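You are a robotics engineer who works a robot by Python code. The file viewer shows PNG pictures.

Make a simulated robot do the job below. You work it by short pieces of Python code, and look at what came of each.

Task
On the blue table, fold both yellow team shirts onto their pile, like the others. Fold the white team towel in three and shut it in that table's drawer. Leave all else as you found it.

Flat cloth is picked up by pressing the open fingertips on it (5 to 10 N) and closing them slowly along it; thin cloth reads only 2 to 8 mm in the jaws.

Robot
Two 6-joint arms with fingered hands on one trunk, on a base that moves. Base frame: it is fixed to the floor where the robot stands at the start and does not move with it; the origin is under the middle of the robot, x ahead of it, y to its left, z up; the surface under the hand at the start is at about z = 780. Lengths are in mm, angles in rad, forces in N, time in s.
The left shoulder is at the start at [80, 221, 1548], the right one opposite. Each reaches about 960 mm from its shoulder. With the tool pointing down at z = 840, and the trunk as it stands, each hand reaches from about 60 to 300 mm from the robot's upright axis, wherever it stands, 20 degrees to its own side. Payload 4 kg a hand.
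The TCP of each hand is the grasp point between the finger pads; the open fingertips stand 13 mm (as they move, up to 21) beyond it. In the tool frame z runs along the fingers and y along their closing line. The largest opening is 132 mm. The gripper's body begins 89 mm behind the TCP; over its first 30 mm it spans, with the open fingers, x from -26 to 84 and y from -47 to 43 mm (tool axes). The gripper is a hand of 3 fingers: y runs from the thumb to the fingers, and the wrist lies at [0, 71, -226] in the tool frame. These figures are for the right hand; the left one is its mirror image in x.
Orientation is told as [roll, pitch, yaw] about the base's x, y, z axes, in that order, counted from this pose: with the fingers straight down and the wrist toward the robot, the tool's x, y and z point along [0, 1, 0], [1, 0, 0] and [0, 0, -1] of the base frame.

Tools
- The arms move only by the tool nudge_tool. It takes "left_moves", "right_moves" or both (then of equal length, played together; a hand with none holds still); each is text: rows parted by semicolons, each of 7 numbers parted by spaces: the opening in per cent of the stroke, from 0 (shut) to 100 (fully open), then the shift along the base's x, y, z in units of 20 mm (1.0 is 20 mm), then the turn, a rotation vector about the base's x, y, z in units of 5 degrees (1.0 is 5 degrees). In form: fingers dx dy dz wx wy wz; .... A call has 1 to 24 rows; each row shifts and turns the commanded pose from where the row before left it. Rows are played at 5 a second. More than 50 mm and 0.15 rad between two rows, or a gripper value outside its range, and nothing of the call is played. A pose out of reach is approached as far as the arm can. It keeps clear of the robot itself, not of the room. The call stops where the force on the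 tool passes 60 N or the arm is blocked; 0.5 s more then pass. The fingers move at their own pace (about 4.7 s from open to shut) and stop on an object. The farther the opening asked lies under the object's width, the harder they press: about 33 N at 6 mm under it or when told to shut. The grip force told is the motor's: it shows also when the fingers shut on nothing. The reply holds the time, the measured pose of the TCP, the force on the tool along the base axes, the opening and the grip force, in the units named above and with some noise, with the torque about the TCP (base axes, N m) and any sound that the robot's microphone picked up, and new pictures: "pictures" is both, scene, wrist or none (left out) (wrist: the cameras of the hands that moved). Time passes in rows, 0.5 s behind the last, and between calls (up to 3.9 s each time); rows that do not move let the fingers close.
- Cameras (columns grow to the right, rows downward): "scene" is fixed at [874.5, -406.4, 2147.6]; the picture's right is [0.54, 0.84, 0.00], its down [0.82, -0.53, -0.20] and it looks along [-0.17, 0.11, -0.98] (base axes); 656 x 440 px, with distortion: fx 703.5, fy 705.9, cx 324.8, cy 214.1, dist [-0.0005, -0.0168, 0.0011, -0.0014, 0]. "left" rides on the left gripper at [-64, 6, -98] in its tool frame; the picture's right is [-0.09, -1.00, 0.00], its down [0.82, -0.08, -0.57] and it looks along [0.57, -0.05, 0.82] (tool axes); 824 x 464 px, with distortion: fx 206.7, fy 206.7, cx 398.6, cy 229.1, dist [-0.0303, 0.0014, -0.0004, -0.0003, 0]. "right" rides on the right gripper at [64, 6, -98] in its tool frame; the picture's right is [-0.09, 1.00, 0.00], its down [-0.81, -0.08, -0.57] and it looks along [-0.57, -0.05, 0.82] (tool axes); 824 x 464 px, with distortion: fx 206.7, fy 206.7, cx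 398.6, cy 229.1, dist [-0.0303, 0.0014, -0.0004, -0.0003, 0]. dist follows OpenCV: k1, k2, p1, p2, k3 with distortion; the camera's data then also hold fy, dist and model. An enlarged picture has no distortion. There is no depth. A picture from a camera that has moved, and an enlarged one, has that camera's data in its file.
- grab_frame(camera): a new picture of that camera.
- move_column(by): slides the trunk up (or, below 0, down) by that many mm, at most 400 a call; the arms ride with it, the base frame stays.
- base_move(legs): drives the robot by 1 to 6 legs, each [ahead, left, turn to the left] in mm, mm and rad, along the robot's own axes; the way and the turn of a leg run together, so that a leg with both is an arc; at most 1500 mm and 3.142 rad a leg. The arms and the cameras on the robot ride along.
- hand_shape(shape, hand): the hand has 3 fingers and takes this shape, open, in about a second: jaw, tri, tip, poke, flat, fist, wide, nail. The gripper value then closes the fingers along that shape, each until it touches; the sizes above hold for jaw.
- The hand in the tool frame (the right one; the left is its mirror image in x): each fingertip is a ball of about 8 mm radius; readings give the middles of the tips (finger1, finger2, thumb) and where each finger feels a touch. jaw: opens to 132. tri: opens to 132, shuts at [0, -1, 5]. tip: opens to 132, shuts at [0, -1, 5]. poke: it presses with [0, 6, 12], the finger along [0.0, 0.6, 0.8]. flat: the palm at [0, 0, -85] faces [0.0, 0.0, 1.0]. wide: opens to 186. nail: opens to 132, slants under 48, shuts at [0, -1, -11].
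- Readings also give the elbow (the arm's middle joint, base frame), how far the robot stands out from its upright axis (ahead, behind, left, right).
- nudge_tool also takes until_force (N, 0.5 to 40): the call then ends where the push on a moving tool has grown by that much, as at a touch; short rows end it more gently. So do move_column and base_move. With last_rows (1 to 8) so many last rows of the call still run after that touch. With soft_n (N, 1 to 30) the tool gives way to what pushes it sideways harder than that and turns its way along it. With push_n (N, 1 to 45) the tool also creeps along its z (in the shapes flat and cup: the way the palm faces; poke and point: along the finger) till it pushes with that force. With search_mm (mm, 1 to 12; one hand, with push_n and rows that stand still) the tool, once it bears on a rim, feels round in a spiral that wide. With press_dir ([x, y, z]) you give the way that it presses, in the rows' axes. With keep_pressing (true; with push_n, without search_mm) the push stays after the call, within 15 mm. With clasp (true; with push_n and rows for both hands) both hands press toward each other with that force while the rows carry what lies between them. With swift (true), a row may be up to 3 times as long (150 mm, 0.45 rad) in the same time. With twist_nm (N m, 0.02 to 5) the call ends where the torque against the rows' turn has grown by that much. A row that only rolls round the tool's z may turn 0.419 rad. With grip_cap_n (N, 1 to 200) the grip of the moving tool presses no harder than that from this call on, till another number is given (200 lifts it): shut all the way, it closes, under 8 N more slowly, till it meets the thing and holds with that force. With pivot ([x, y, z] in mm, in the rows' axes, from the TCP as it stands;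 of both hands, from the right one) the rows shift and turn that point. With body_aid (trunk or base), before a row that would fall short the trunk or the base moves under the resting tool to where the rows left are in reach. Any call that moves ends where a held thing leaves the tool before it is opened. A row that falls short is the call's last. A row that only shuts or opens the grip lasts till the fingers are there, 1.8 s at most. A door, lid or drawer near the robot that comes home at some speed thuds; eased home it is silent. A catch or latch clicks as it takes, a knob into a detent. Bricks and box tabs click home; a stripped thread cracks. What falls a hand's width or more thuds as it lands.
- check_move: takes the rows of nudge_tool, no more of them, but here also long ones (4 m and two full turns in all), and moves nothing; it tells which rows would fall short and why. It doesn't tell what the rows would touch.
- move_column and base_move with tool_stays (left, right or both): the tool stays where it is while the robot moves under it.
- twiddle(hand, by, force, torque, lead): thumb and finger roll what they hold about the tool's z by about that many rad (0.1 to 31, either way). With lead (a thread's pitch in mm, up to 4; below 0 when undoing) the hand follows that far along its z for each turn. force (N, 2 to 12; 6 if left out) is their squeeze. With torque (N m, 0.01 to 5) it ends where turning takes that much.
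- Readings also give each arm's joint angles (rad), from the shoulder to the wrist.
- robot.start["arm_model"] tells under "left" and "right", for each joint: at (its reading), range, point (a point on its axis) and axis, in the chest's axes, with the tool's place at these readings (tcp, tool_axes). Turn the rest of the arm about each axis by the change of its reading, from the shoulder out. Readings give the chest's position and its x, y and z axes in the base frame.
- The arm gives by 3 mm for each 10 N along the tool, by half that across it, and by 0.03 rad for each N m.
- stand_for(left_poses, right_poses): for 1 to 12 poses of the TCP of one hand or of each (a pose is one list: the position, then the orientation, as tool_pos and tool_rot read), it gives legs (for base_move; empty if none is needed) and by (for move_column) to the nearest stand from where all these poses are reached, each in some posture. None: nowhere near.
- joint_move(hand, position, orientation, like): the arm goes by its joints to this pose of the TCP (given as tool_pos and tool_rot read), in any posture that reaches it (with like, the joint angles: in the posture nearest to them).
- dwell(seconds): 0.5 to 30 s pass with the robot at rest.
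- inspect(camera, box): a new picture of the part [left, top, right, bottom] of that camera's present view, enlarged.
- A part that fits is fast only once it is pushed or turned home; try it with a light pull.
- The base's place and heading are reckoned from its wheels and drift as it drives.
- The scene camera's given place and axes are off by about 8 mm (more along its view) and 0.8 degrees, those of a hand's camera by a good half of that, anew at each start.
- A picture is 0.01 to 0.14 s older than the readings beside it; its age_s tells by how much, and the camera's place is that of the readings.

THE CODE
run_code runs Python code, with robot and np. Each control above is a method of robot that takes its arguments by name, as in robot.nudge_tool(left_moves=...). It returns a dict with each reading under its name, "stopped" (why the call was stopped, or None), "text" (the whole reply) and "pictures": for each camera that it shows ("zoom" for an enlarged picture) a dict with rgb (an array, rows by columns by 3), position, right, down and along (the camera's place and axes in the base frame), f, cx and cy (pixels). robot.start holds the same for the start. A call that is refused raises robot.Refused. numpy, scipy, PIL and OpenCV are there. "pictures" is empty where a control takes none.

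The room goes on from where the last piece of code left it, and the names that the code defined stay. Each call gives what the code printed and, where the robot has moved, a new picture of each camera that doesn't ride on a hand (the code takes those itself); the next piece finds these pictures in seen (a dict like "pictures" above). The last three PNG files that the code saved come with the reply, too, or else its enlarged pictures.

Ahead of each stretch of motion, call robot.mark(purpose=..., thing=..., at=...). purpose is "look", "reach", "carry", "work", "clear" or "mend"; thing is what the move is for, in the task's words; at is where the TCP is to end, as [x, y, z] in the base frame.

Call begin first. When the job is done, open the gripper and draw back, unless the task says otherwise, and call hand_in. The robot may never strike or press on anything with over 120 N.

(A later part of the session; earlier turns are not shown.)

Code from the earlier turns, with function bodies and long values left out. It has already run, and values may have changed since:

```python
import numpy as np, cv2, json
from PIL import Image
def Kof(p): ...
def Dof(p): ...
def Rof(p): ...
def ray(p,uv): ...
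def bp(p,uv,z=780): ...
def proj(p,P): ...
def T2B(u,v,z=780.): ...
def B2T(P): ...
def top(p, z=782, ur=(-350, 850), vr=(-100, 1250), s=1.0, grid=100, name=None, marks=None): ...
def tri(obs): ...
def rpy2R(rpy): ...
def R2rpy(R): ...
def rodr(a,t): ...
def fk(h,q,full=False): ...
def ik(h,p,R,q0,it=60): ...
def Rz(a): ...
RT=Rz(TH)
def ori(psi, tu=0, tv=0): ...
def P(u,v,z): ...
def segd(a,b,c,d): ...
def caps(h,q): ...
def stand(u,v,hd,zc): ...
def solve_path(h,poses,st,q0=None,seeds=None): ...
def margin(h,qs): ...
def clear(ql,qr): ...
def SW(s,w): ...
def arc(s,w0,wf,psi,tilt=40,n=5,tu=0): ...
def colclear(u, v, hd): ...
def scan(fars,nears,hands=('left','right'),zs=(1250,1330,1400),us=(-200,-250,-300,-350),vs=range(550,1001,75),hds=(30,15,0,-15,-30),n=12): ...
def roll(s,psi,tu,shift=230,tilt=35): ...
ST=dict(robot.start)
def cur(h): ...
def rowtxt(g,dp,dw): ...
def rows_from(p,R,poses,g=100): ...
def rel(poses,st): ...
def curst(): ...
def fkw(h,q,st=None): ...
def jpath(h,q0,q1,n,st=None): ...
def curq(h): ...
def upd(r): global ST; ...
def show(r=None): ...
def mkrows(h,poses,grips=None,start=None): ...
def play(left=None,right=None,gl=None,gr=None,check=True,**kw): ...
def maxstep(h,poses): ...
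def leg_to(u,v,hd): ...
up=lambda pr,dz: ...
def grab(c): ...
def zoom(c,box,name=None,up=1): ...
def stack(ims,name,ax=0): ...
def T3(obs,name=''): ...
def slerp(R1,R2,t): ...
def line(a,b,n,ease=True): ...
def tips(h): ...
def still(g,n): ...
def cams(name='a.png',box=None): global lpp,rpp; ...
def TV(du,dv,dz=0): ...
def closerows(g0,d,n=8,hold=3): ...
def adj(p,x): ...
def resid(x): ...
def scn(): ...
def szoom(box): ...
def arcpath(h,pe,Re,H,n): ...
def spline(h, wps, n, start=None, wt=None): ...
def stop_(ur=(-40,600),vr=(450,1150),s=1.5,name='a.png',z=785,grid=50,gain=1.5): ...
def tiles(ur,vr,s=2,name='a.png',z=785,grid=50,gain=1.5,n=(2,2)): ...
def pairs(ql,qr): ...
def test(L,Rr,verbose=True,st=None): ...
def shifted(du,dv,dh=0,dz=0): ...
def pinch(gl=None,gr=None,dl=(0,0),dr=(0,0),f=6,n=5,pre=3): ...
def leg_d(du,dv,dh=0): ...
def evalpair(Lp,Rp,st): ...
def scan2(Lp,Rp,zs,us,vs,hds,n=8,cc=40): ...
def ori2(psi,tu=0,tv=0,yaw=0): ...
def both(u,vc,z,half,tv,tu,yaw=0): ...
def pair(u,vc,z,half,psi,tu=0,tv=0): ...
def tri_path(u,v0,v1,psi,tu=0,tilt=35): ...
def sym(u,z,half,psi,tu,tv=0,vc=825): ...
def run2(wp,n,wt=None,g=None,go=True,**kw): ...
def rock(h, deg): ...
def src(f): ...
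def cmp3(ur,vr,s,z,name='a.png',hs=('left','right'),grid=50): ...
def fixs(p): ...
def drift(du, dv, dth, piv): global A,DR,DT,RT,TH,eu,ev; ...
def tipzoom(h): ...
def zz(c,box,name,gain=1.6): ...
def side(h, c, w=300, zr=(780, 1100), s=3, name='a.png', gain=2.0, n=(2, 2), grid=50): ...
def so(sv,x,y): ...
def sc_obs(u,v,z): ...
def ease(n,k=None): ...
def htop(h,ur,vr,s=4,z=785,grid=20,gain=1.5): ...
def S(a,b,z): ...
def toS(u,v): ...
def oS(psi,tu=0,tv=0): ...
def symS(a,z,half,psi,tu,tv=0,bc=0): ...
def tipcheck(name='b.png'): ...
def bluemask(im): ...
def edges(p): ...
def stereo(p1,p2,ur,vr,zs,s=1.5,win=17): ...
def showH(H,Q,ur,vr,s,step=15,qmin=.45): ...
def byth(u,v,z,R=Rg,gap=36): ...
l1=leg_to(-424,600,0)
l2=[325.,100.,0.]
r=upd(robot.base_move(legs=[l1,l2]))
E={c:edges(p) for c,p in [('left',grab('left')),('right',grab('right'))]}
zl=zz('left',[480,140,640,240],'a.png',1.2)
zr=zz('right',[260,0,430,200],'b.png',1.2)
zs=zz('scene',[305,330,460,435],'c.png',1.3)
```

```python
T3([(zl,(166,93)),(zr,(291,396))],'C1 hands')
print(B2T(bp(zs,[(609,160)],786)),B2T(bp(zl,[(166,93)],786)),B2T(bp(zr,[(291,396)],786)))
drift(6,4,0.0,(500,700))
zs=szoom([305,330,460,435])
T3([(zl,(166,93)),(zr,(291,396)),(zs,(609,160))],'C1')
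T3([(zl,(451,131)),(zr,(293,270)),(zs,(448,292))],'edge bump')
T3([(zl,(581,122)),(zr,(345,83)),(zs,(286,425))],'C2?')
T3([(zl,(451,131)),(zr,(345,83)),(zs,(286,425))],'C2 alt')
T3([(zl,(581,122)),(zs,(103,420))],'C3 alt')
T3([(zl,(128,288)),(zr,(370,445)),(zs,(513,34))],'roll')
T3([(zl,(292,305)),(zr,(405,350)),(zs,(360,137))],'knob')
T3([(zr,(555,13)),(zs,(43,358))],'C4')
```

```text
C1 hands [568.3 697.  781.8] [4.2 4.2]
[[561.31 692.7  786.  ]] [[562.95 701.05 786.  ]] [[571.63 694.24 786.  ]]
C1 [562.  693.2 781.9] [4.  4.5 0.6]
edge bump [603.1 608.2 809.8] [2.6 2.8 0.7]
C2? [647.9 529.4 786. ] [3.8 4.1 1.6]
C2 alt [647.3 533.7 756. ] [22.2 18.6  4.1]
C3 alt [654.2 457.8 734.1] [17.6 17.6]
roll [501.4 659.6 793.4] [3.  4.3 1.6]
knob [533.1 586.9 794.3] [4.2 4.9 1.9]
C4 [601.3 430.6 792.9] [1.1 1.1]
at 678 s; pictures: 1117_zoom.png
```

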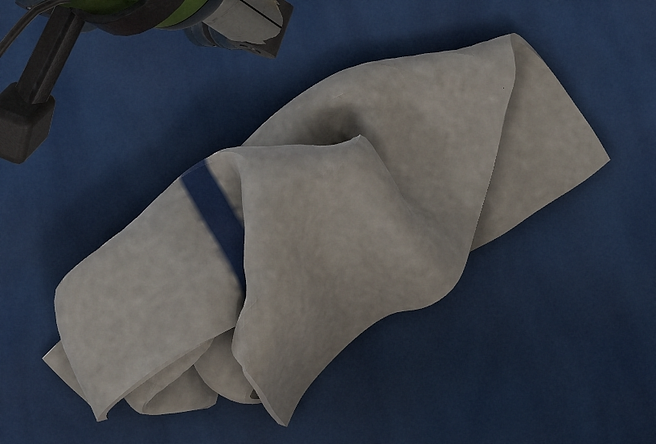

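```python
gL=(P(549,675,801),ori2(119,2,-3)); gR=(P(631,544,801),ori2(-150,-2,0))
st=curst()
for dz in (0,-40): 
    e=evalpair([gL],[gR],(st[0]+[0,0,dz],st[1])); print(dz,e and (e[:3],e[3][0].round(2),e[4][0].round(2)))
L=spline('left',[up(gL,65)],10);Rr=spline('right',[up(gR,65)],10)
e=test(L,Rr)
if max(e[:2])<2 and e[2]>3:
    r=play(L,Rr,19,19); show()
    stack([htop('left',(490,610),(620,740),5,786,10,1.2),htop('right',(570,690),(480,600),5,786,10,1.2)],'a.png',1)
    cams('b.png')
```

```text
0 ((54, 125, np.float64(0.36)), array([-0.3 ,  0.48,  0.  ,  0.99,  0.61, -0.96,  2.15]), array([-0.07,  0.69,  0.  ,  0.64,  0.43, -0.77,  2.47]))
-40 ((54, 121, np.float64(0.45)), array([-0.3 ,  0.46,  0.  ,  1.14,  0.57, -1.07,  2.24]), array([-0.07,  0.64,  0.  ,  0.86,  0.37, -0.92,  2.55]))
err 0.0 0.0 clear 54 87 margins [1.57 1.27 0.6  2.11 0.43 0.72] [1.75 1.31 0.65 2.14 0.47 0.41]
left T [548.  674.5 866.4] z [ 0.04 -0.05 -1.  ] y [-0.48  0.87 -0.06] F [0.3, 1.1, 0.1] w 24.3 ff 0.0 q [-0.3   0.44  0.    1.25  0.55 -1.14  2.29]
right T [630.1 543.4 866.5] z [-0.03 -0.   -1.  ] y [-0.86 -0.5   0.03] F [-0.6, 0.6, 1.0] w 23.8 ff 0.1 q [-0.08  0.6   0.    1.    0.34 -1.02  2.6 ]
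robot [ -90.  687. 1410.] -0.4 t 680.8 stopped None
at 681 s; pictures: scene, a.png, b.png
```

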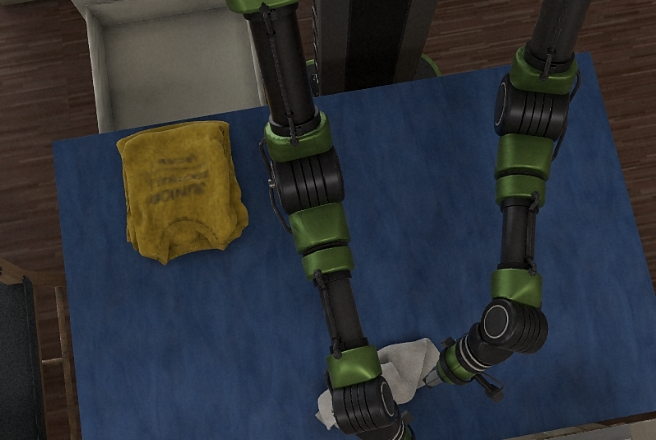

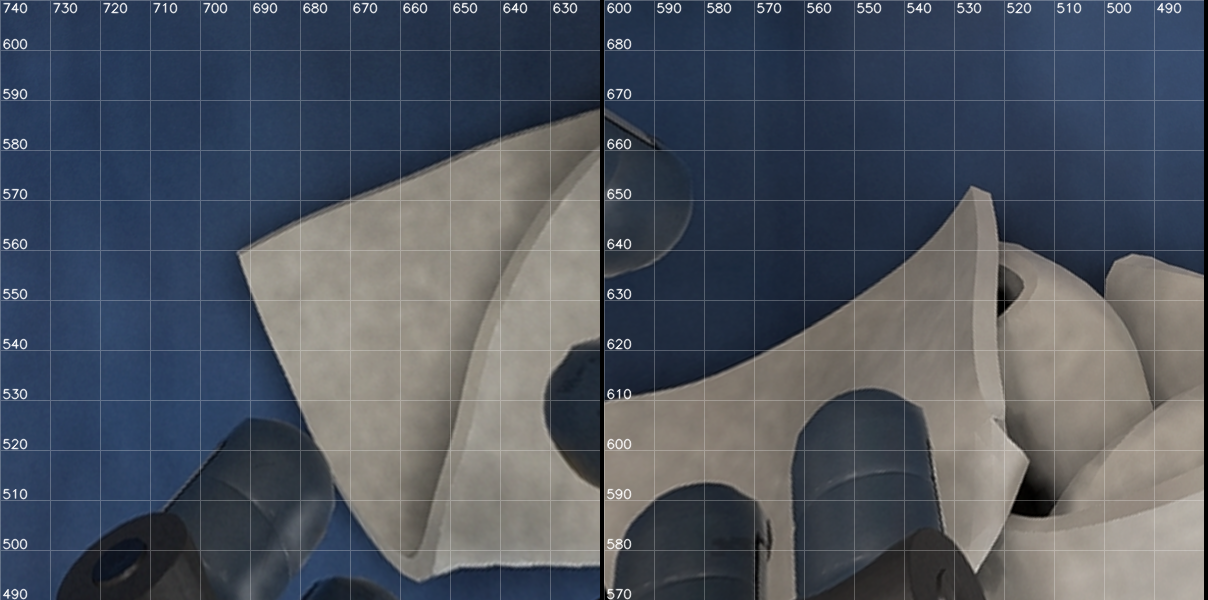

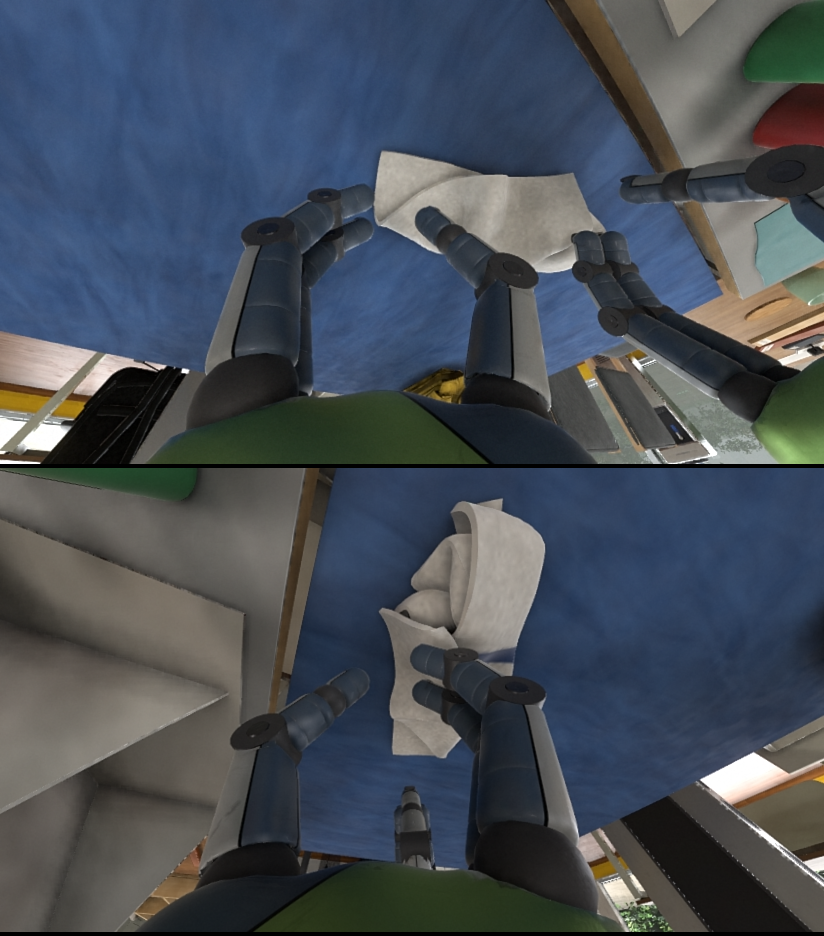

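```python
show()
sp=scn()
Image.fromarray(sp['rgb']).resize((1312,880),Image.BICUBIC).save('s.png')
cams('a.png')
im=tiles((380,720),(380,760),s=2.5,name='b.png',z=790,grid=50,gain=1.3)
```

```text
left T [548.  674.5 866.4] z [ 0.04 -0.05 -1.  ] y [-0.48  0.87 -0.06] F [0.3, 1.1, 0.1] w 24.3 ff 0.0 q [-0.3   0.44  0.    1.25  0.55 -1.14  2.29]
right T [630.1 543.4 866.5] z [-0.03 -0.   -1.  ] y [-0.86 -0.5   0.03] F [-0.6, 0.6, 1.0] w 23.8 ff 0.1 q [-0.08  0.6   0.    1.    0.34 -1.02  2.6 ]
robot [ -90.  687. 1410.] -0.4 t 680.8 stopped None
at 681 s; pictures: s.png, a.png, b.png
```

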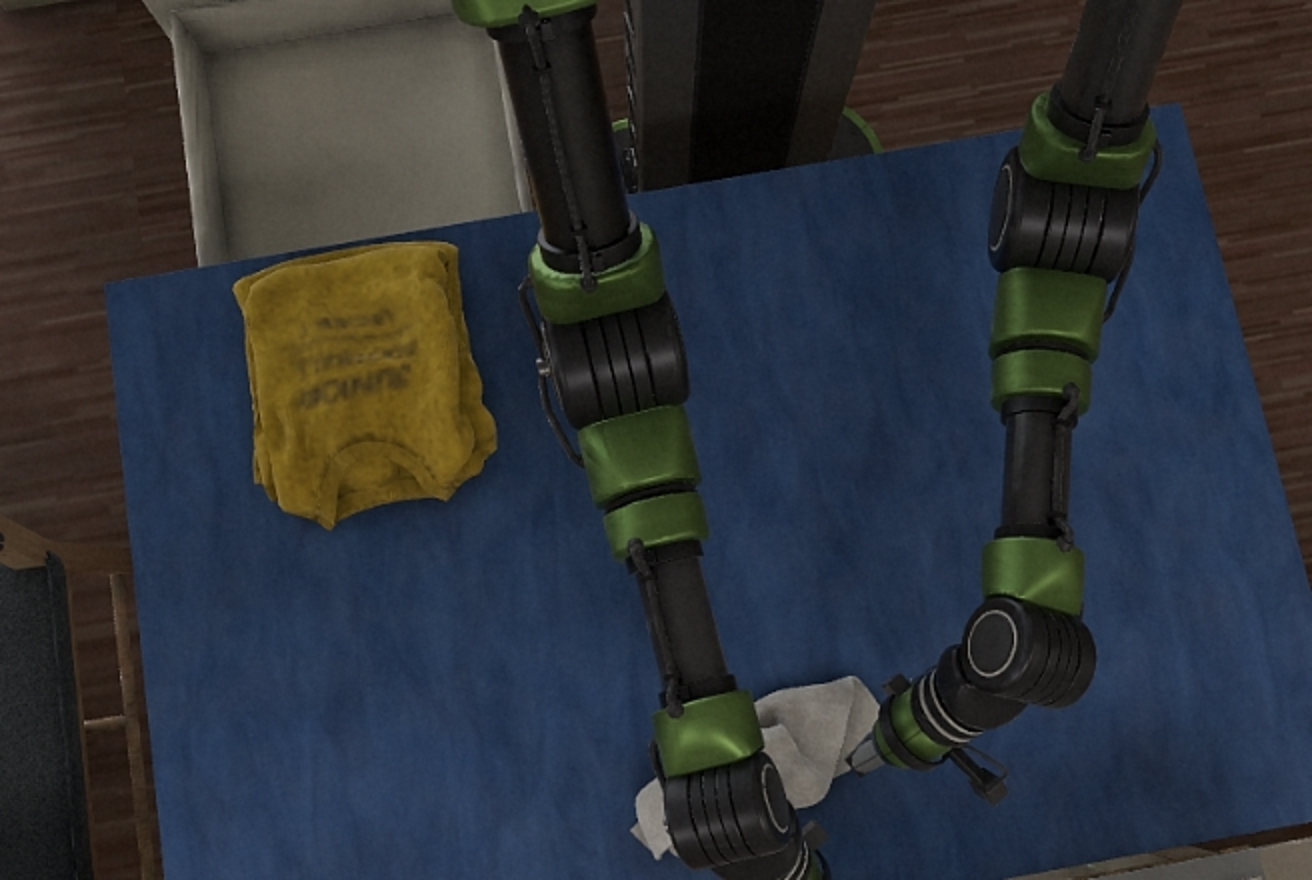

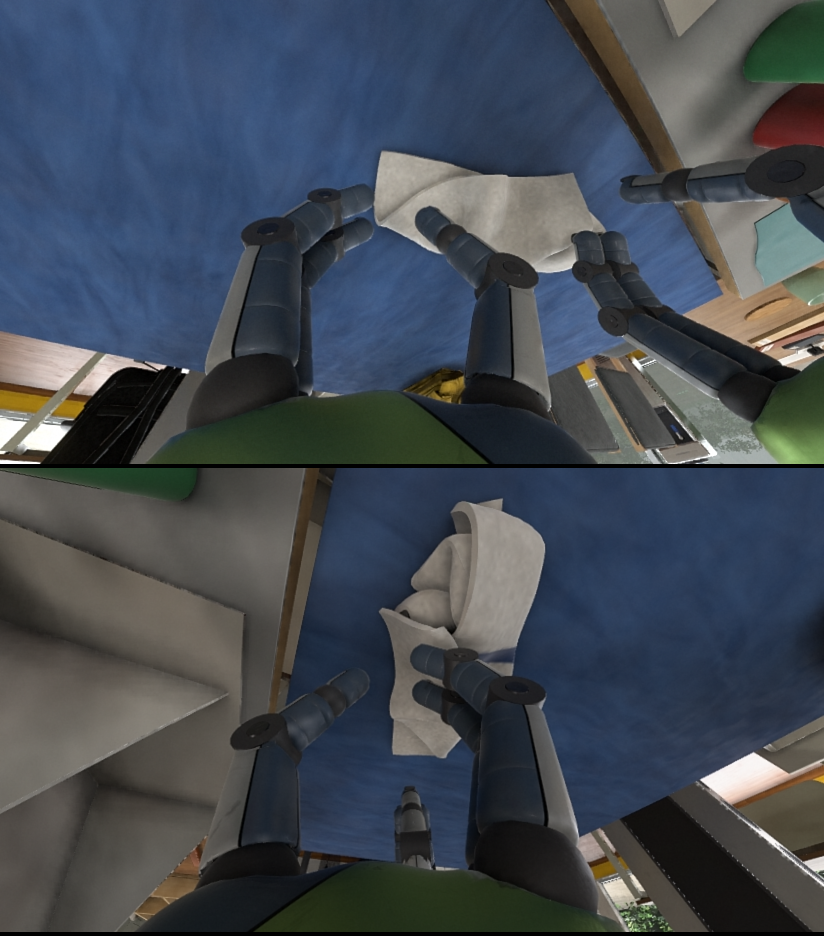

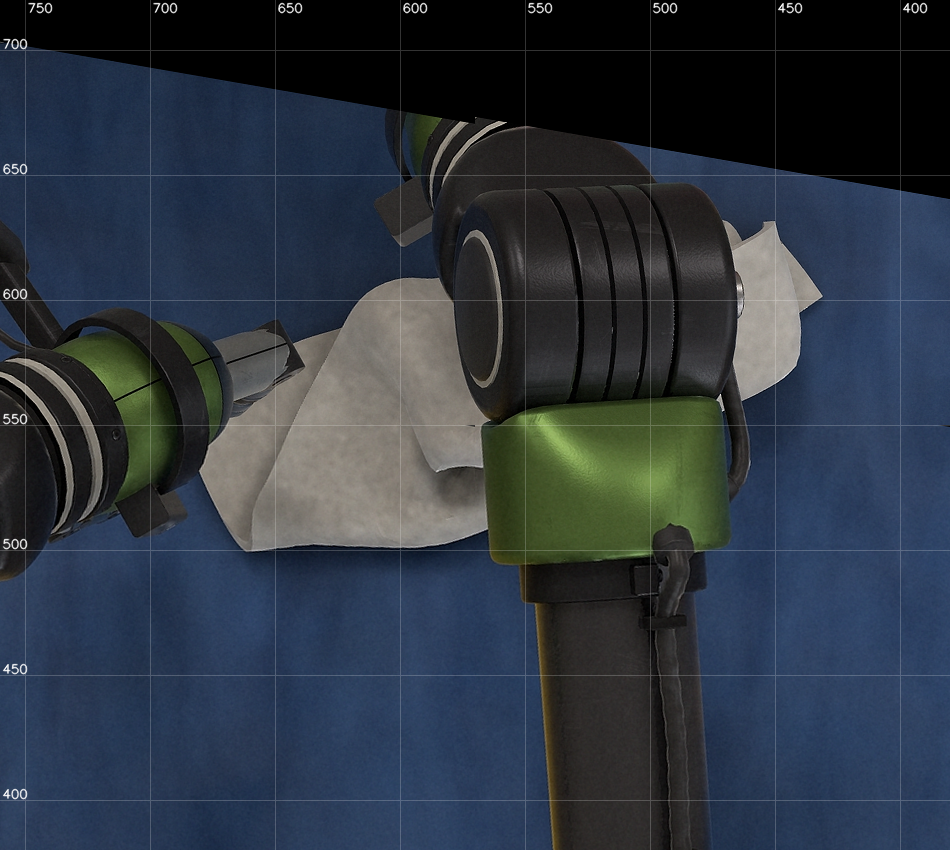

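```python
gL=(P(549,675,801),ori2(119,2,-3)); gR=(P(633,542,801),ori2(-150,-2,0))
def tipsat(h,pose,w=24.):
    p,R=pose; m=-1 if h=='left' else 1
    loc=np.array([[12*m,8+w/2,5],[-12*m,8+w/2,5],[0,-9-w/2,4]])
    return p+loc@R.T
ims=[]
for h,g,box in(('left',gL,[330,110,520,270]),('right',gR,[320,90,510,250])):
    p=zoom(h,box); im=np.ascontiguousarray(np.clip(p['rgb'].astype(float)*1.5,0,255).astype(np.uint8))
    t=tipsat(h,g); t[:,2]=787
    for q in proj(p,t): cv2.circle(im,tuple(int(x) for x in q),6,(255,0,0),2)
    ims.append(im); print(h,[B2T(x).round() for x in t])
Image.fromarray(ims[0]).save('a.png');Image.fromarray(ims[1]).save('b.png')
```

```text
left [array([550., 698., 787.]), array([529., 686., 787.]), array([559., 656., 787.])]
right [array([622., 522., 787.]), array([610., 542., 787.]), array([651., 553., 787.])]
at 681 s; pictures: a.png, b.png
```

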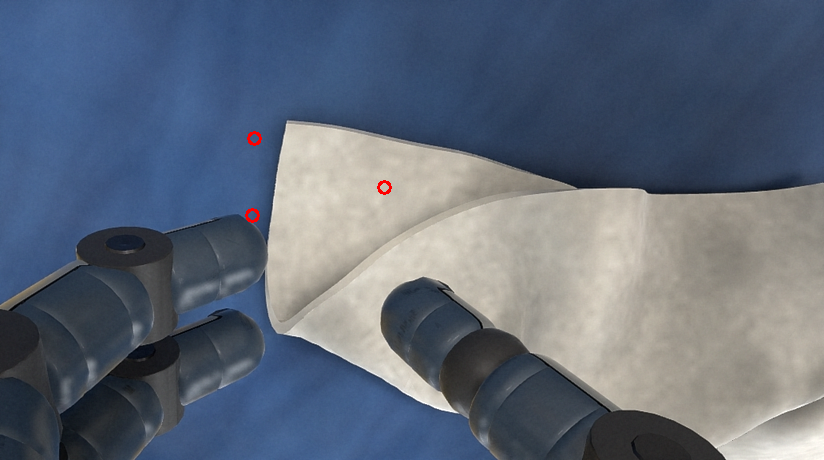

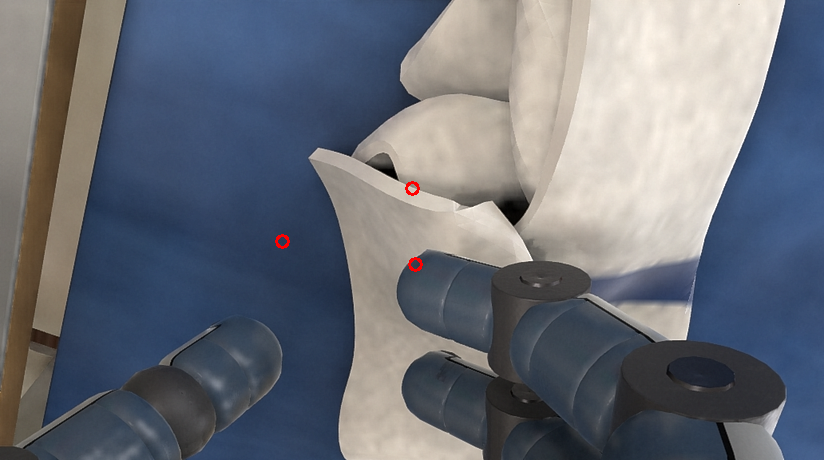

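```python
gL=(P(549,675,803),ori2(119,2,-3)); gR=(P(632,545,805),ori2(-150,-2,0))
robot.mark(purpose='reach',thing='white team towel',at=[float(x) for x in gL[0]])
r=run2([(gL,gR)],6,g=19)
ims=[]
for h,box in(('left',[300,110,520,290]),('right',[300,110,520,290])):
    p=zoom(h,box); ims.append(np.clip(p['rgb'].astype(float)*1.5,0,255).astype(np.uint8))
stack(ims,'a.png')
```

```text
err 0.4 0.0 clear 53 119 margins [1.57 1.6  0.97 2.25 0.89 0.73] [1.79 1.48 0.62 2.45 1.03 0.42]
left T [548.7 675.  803.1] z [ 0.03 -0.05 -1.  ] y [-0.48  0.87 -0.06] F [0.3, 0.7, 0.3] w 24.3 ff 0.1 q [-0.3   0.46  0.    1.03  0.61 -0.98  2.16]
right T [633.3 544.6 806.2] z [-0.04 -0.   -1.  ] y [-0.87 -0.5   0.03] F [0.1, -0.3, 4.4] w 24.1 ff 0.1 q [-0.08  0.67  0.    0.71  0.4  -0.8   2.5 ]
robot [ -90.  687. 1411.] -0.4 t 682.5 stopped None
   left joints allow a turn about the tool's z of [1.047, -0.524]
   right joints allow a turn about the tool's z of [0.175, -0.349]
   stops so far 1
at 683 s; pictures: scene, a.png
```

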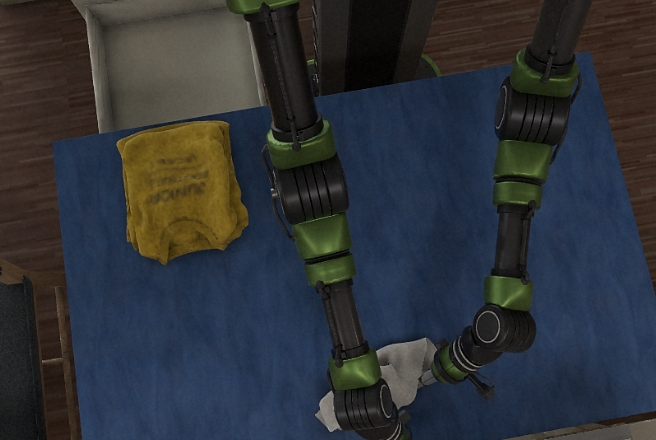

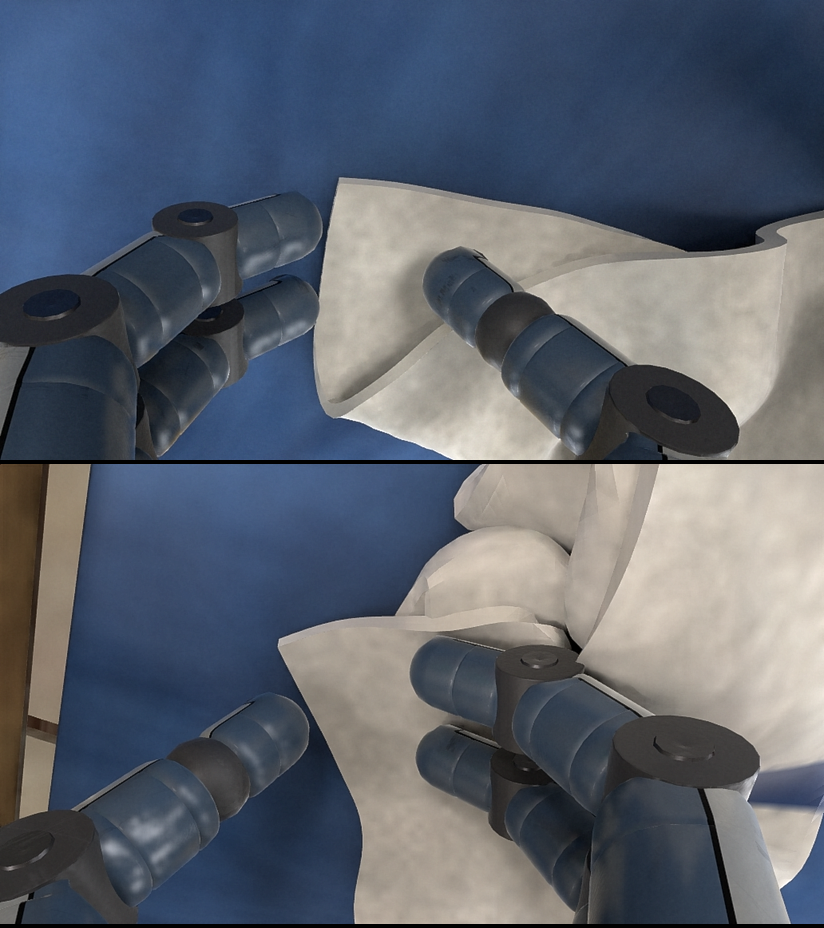

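```python
r=pinch(19,19,f=7,n=5,pre=3); show(r)
ims=[]
for h,box in(('left',[300,110,520,290]),('right',[300,110,520,290])):
    p=zoom(h,box); ims.append(np.clip(p['rgb'].astype(float)*1.5,0,255).astype(np.uint8))
stack(ims,'a.png')
```

```text
left T [550.6 673.9 792.5] z [ 0.04 -0.06 -1.  ] y [-0.48  0.87 -0.07] F [0.4, 0.4, 6.6] w 9.4 ff 32.3 q [-0.3   0.47  0.    0.97  0.63 -0.94  2.13]
right T [632.3 545.4 792. ] z [-0.03  0.   -1.  ] y [-0.87 -0.5   0.03] F [-1.6, 0.2, 3.6] w 0.0 ff 33.1 q [-0.08  0.7   0.    0.61  0.44 -0.74  2.46]
robot [ -90.  687. 1411.] -0.4 t 687.8 stopped None
   left_mean force [-0.05, 0.32, 5.5]
   left_touch [None, [15.0, 3.3, 11.2], None]
   right_mean force [-0.45, -0.05, 3.86]
   left joints allow a turn about the tool's z of [0.873, -0.524]
   right joints allow a turn about the tool's z of [0.175, -0.349]
   stops so far 1
at 688 s; pictures: scene, a.png
```

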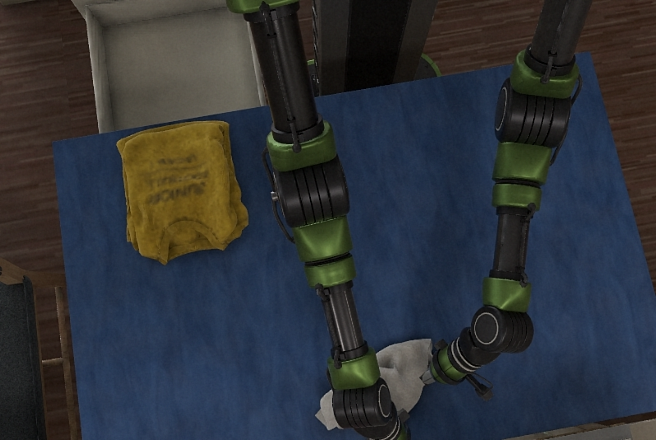

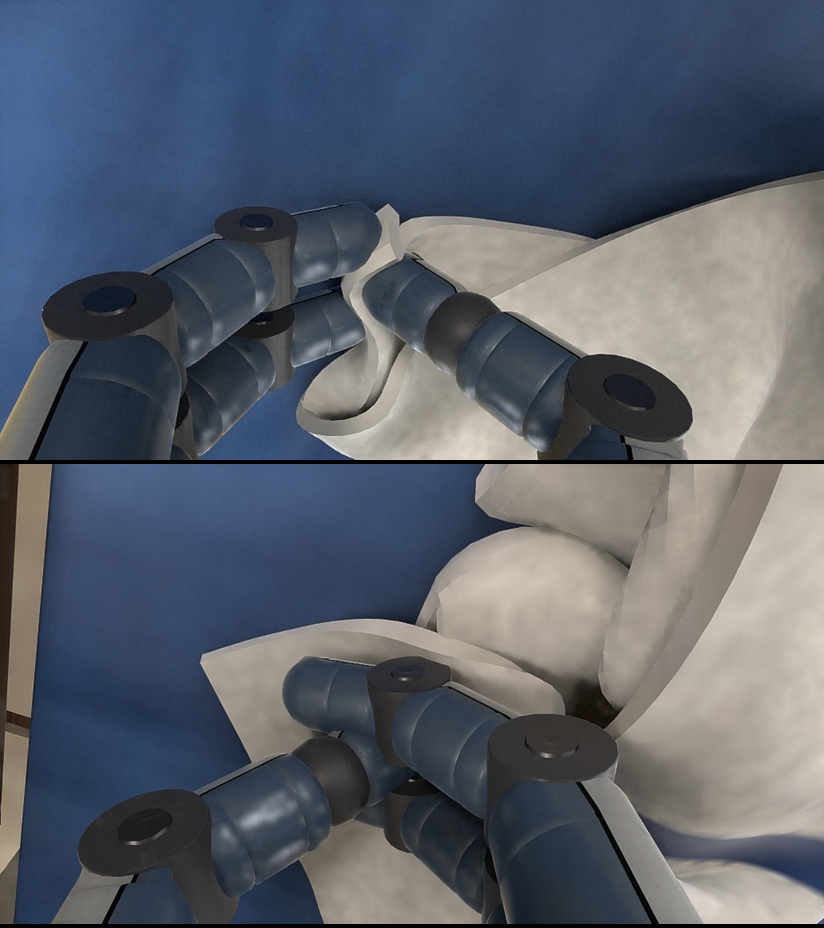

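```python
im=htop('right',(590,700),(490,610),s=6,z=786,grid=10,gain=1.4); Image.fromarray(im).save('a.png'); print(tips('right').round())
im=htop('left',(560,700),(490,660),s=5,z=786,grid=10,gain=1.4); Image.fromarray(im).save('b.png')
cams('c.png')
```

```text
[[646. 538. 792.]
 [633. 560. 792.]
 [624. 541. 795.]]
at 688 s; pictures: a.png, b.png, c.png
```

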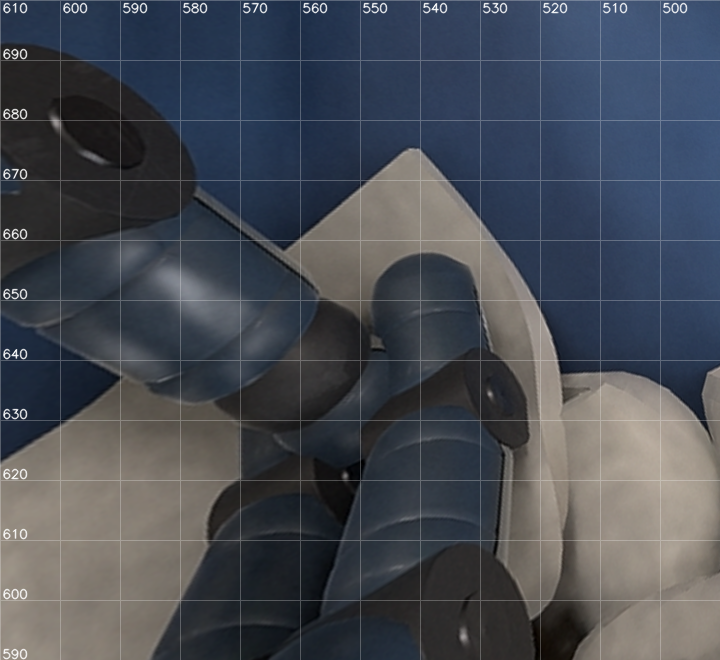

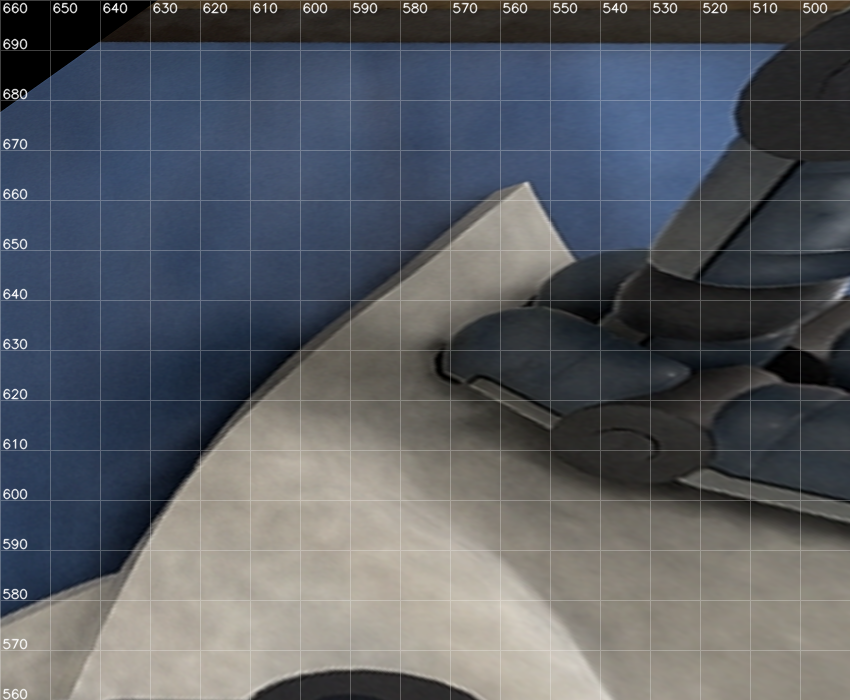

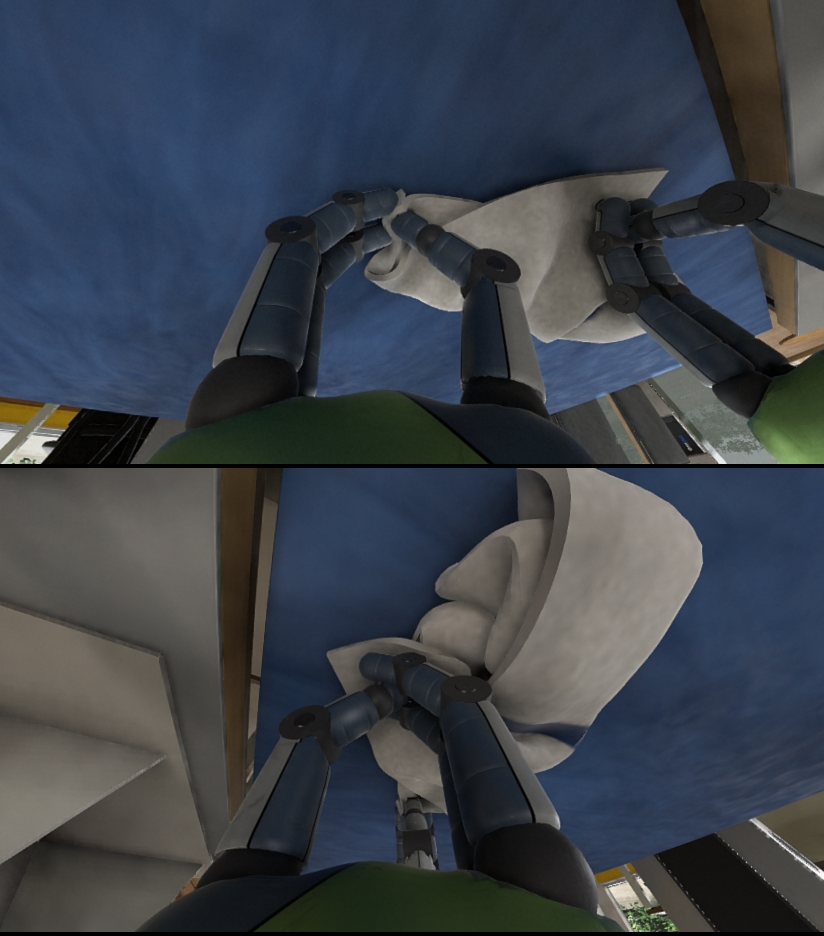

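```python
for zc in (1411,1380,1350):
    st=stand(-90,687,-0.4,zc)
    for tu in (0,3,6):
        g=(P(656,552,800),ori2(-145,tu,-3))
        ql,wl=solve_path('right',[g],st,curq('right'))
        print(zc,tu,round(wl,1),ql.round(2))
print(tipsat('right',(P(656,552,800),ori2(-145,3,-3))).round(1)[:,2],[B2T(x).round() for x in tipsat('right',(P(656,552,800),ori2(-145,3,-3)))])
```

```text
1411 0 7.8 [[-0.1   0.88  0.    0.28  0.51 -0.6   2.27]]
1411 3 0.3 [[-0.1   0.82  0.    0.37  0.51 -0.59  2.26]]
1411 6 0.4 [[-0.1   0.73  0.    0.54  0.49 -0.61  2.28]]
1380 0 0.2 [[-0.1   0.79  0.    0.55  0.41 -0.76  2.39]]
1380 3 0.1 [[-0.1   0.72  0.    0.66  0.41 -0.76  2.39]]
1380 6 0.4 [[-0.1   0.66  0.    0.76  0.41 -0.74  2.39]]
1350 0 0.0 [[-0.1   0.74  0.    0.73  0.37 -0.89  2.46]]
1350 3 0.0 [[-0.1   0.68  0.    0.82  0.37 -0.87  2.45]]
1350 6 0.0 [[-0.1   0.63  0.    0.89  0.37 -0.85  2.44]]
[795.6 793.9 796.3] [array([647., 530., 796.]), array([633., 550., 794.]), array([673., 564., 796.])]
at 688 s; pictures: none, as the robot has not moved
```

```python
gR=(P(657,552,802),ori2(-145,-3,-4))
robot.mark(purpose='mend',thing='white team towel',at=[float(x) for x in gR[0]])
r=upd(robot.move_column(by=-55,tool_stays='both')); show(r)
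p,R=cur('right')
path=spline('right',[(p+[0,0,20],R),(P(654,551,815),gR[1]),gR],8)
print(test(None,path))
r=play(right=path,gr=[0,8,19,19,19,19,19,19]); show(r)
im=htop('right',(590,700),(490,610),s=6,z=786,grid=10,gain=1.4); Image.fromarray(im).save('a.png'); print(tips('right').round())
zz('right',[300,110,520,290],'b.png',1.5)
```

```text
left T [550.6 673.7 792.6] z [ 0.04 -0.06 -1.  ] y [-0.48  0.87 -0.07] F [0.2, 0.8, 5.0] w 9.4 ff 32.8 q [-0.3   0.44  0.    1.18  0.57 -1.08  2.25]
right T [631.6 545.7 792. ] z [-0.03  0.   -1.  ] y [-0.87 -0.5   0.03] F [0.4, -0.5, 3.2] w 0.0 ff 32.6 q [-0.08  0.62  0.    0.91  0.36 -0.94  2.57]
robot [ -90.  687. 1357.] -0.4 t 689.2 stopped None
   stops so far 1
err 0 0.2 clear 55 119 margins [1.57 1.6  1.14 2.3  0.93 0.75] [1.77 1.37 0.58 2.51 1.01 0.41]
(0, np.float64(0.20449163259466757), np.float64(54.59015944091166), np.float64(118.67784364096877))
left T [550.4 673.8 792.6] z [ 0.04 -0.06 -1.  ] y [-0.48  0.87 -0.07] F [0.4, 0.4, 5.1] w 9.4 ff 33.3 q [-0.3   0.44  0.    1.18  0.56 -1.08  2.25]
right T [656.8 551.7 801. ] z [-0.06 -0.08 -1.  ] y [-0.81 -0.57  0.09] F [-0.5, -0.3, 1.2] w 24.5 ff 0.1 q [-0.1   0.77  0.    0.67  0.34 -0.92  2.48]
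robot [ -90.  687. 1357.] -0.4 t 691.5 stopped None
   right joints allow a turn about the tool's z of [0.349, -0.349]
   stops so far 1
[[648. 530. 797.]
 [633. 550. 797.]
 [675. 563. 795.]]
at 691 s; pictures: scene, a.png, b.png
```

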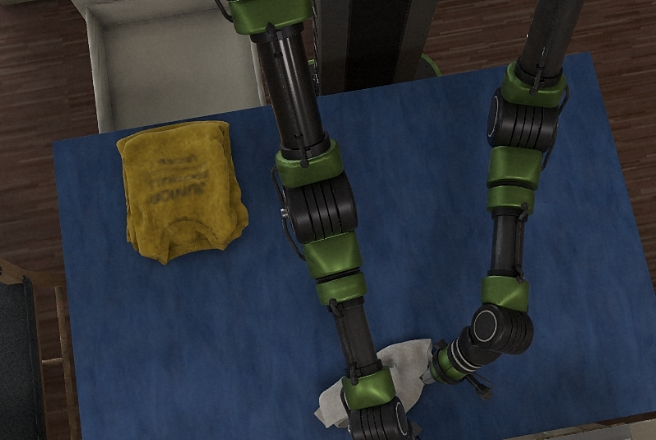

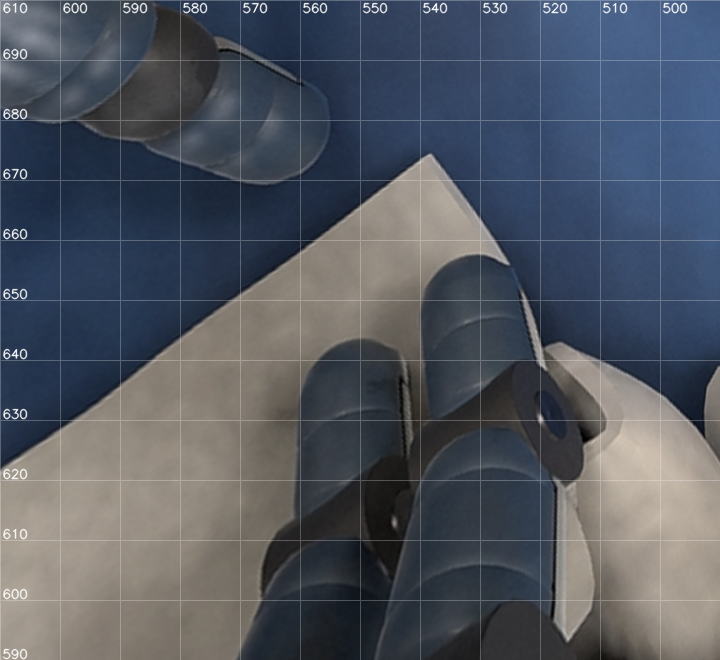

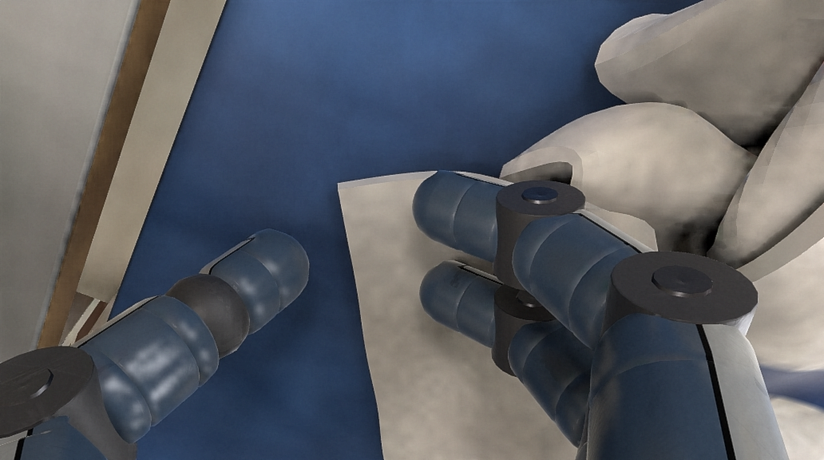

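```python
r=pinch(None,19,dr=(-3,-1),f=7,n=5,pre=3); show(r)
zz('right',[300,110,520,290],'b.png',1.5)
```

```text
left T [550.2 673.8 792.6] z [ 0.04 -0.06 -1.  ] y [-0.48  0.87 -0.07] F [0.4, 0.2, 4.8] w 9.4 ff 32.8 q [-0.3   0.44  0.    1.18  0.56 -1.08  2.25]
right T [653.8 550.1 792.8] z [-0.05 -0.07 -1.  ] y [-0.82 -0.57  0.09] F [-1.2, 0.0, 3.4] w 0.0 ff 32.8 q [-0.1   0.77  0.    0.66  0.35 -0.89  2.46]
robot [ -90.  687. 1357.] -0.4 t 696.0 stopped None
   left_mean force [-0.15, 0.86, 5.15]
   right_mean force [-0.7, 0.12, 2.13]
   right joints allow a turn about the tool's z of [0.349, -0.349]
   stops so far 1
at 696 s; pictures: scene, b.png
```

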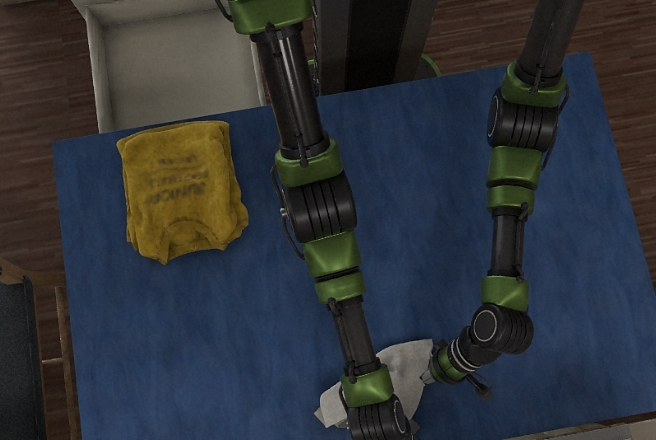

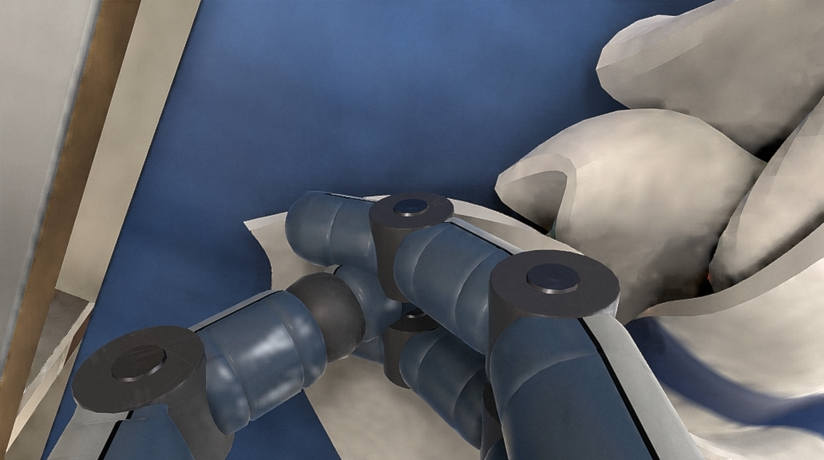

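```python
im=htop('right',(600,710),(500,620),s=6,z=785,grid=10,gain=1.4); Image.fromarray(im).save('a.png'); print(tips('right').round(), ST['right_fingertips'])
zz('left',[560,130,760,290],'b.png',1.6)
zz('right',[340,160,450,260],'c.png',1.6)
```

```text
[[666. 545. 793.]
 [654. 564. 792.]
 [648. 545. 796.]] [[11.3, -6.9, -0.5], [-11.2, -7.8, 0.1], [0.6, 8.1, -2.6]]
at 696 s; pictures: a.png, b.png, c.png
```

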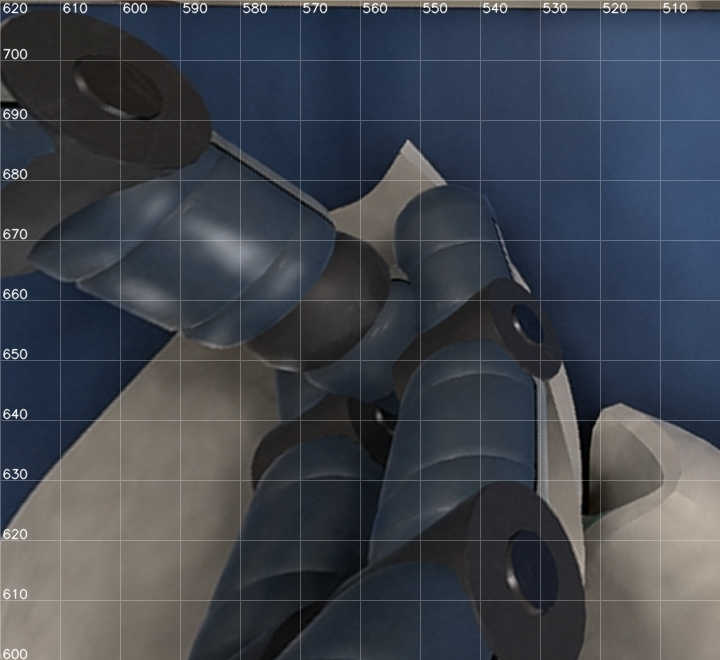

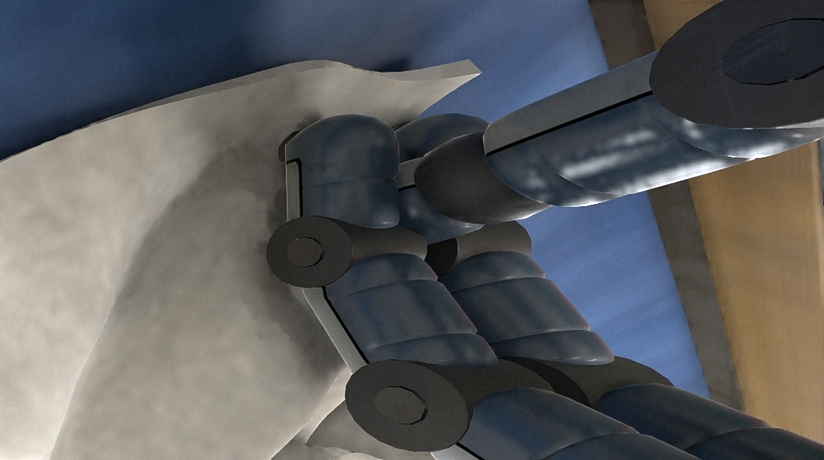

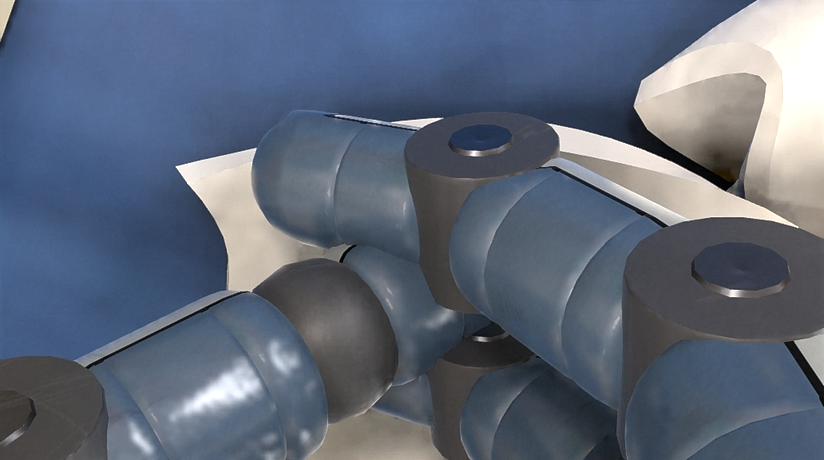

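```python
Rr_=ori2(-157,-4,-2)
yv=(RT.T@Rr_)[:,1]
gR=(P(665+yv[0]*25.3,567+yv[1]*25.3,802),Rr_)
print([B2T(x).round() for x in tipsat('right',gR,32.5)], TV(1,2,3))
robot.mark(purpose='mend',thing='white team towel',at=[float(x) for x in gR[0]])
p,R=cur('right')
path=spline('right',[(p+[0,0,19],R),up(gR,13),gR],8)
print(test(None,path))
r=play(right=path,gr=[0,12,25,25,25,25,25,25]); show(r)
im=htop('right',(590,700),(500,620),s=6,z=786,grid=10,gain=1.4); Image.fromarray(im).save('a.png'); print(tips('right').round())
zz('right',[300,110,520,290],'b.png',1.5)
```

```text
[array([624., 536., 799.]), array([614., 559., 799.]), array([665., 567., 796.])] [1.76 1.38 3.  ]
err 0 0.4 clear 49 118 margins [1.57 1.6  1.14 2.3  0.93 0.75] [1.75 1.38 0.62 2.52 1.05 0.22]
(0, np.float64(0.4027421476139528), np.float64(49.44636124544422), np.float64(118.38280474856134))
left T [550.2 673.7 792.6] z [ 0.04 -0.06 -1.  ] y [-0.48  0.87 -0.07] F [0.0, 1.0, 5.3] w 9.4 ff 33.1 q [-0.3   0.44  0.    1.18  0.56 -1.08  2.25]
right T [641.2 556.8 801.2] z [-0.07 -0.03 -1.  ] y [-0.92 -0.39  0.08] F [-0.7, -0.2, 2.2] w 32.8 ff 0.0 q [-0.12  0.68  0.    0.84  0.21 -0.92  2.77]
robot [ -90.  687. 1357.] -0.4 t 698.2 stopped None
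   right joints allow a turn about the tool's z of [0.175, -0.698]
   stops so far 1
[[623. 536. 798.]
 [614. 558. 797.]
 [665. 567. 795.]]
at 698 s; pictures: scene, a.png, b.png
```

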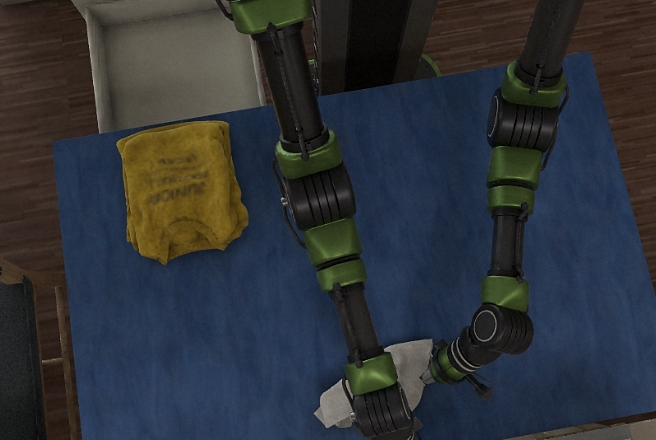

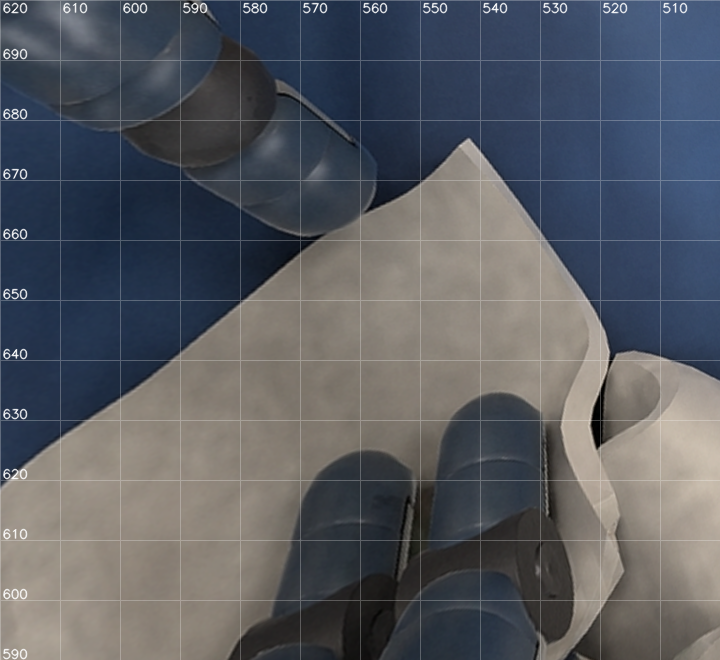

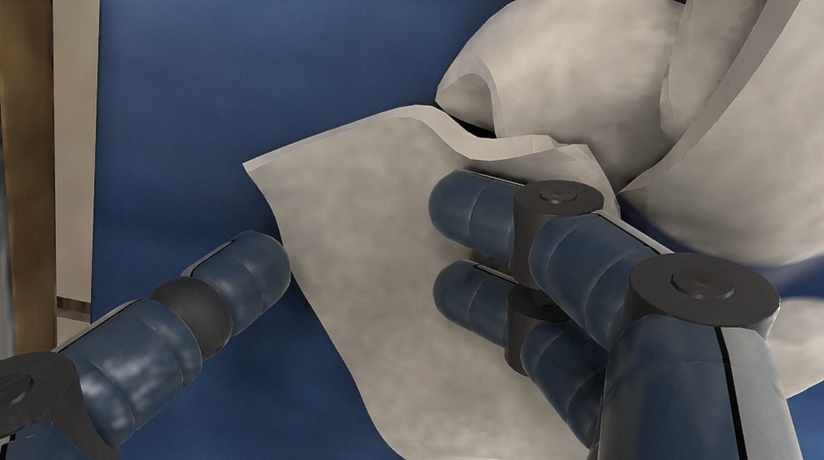

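```python
zz('left',[540,130,760,290],'b.png',1.6)
print(ST['right_fingertips'])
```

```text
[[11.9, 24.1, 4.8], [-12.1, 24.5, 6.3], [0.4, -26.2, 4.1]]
at 698 s; pictures: b.png
```

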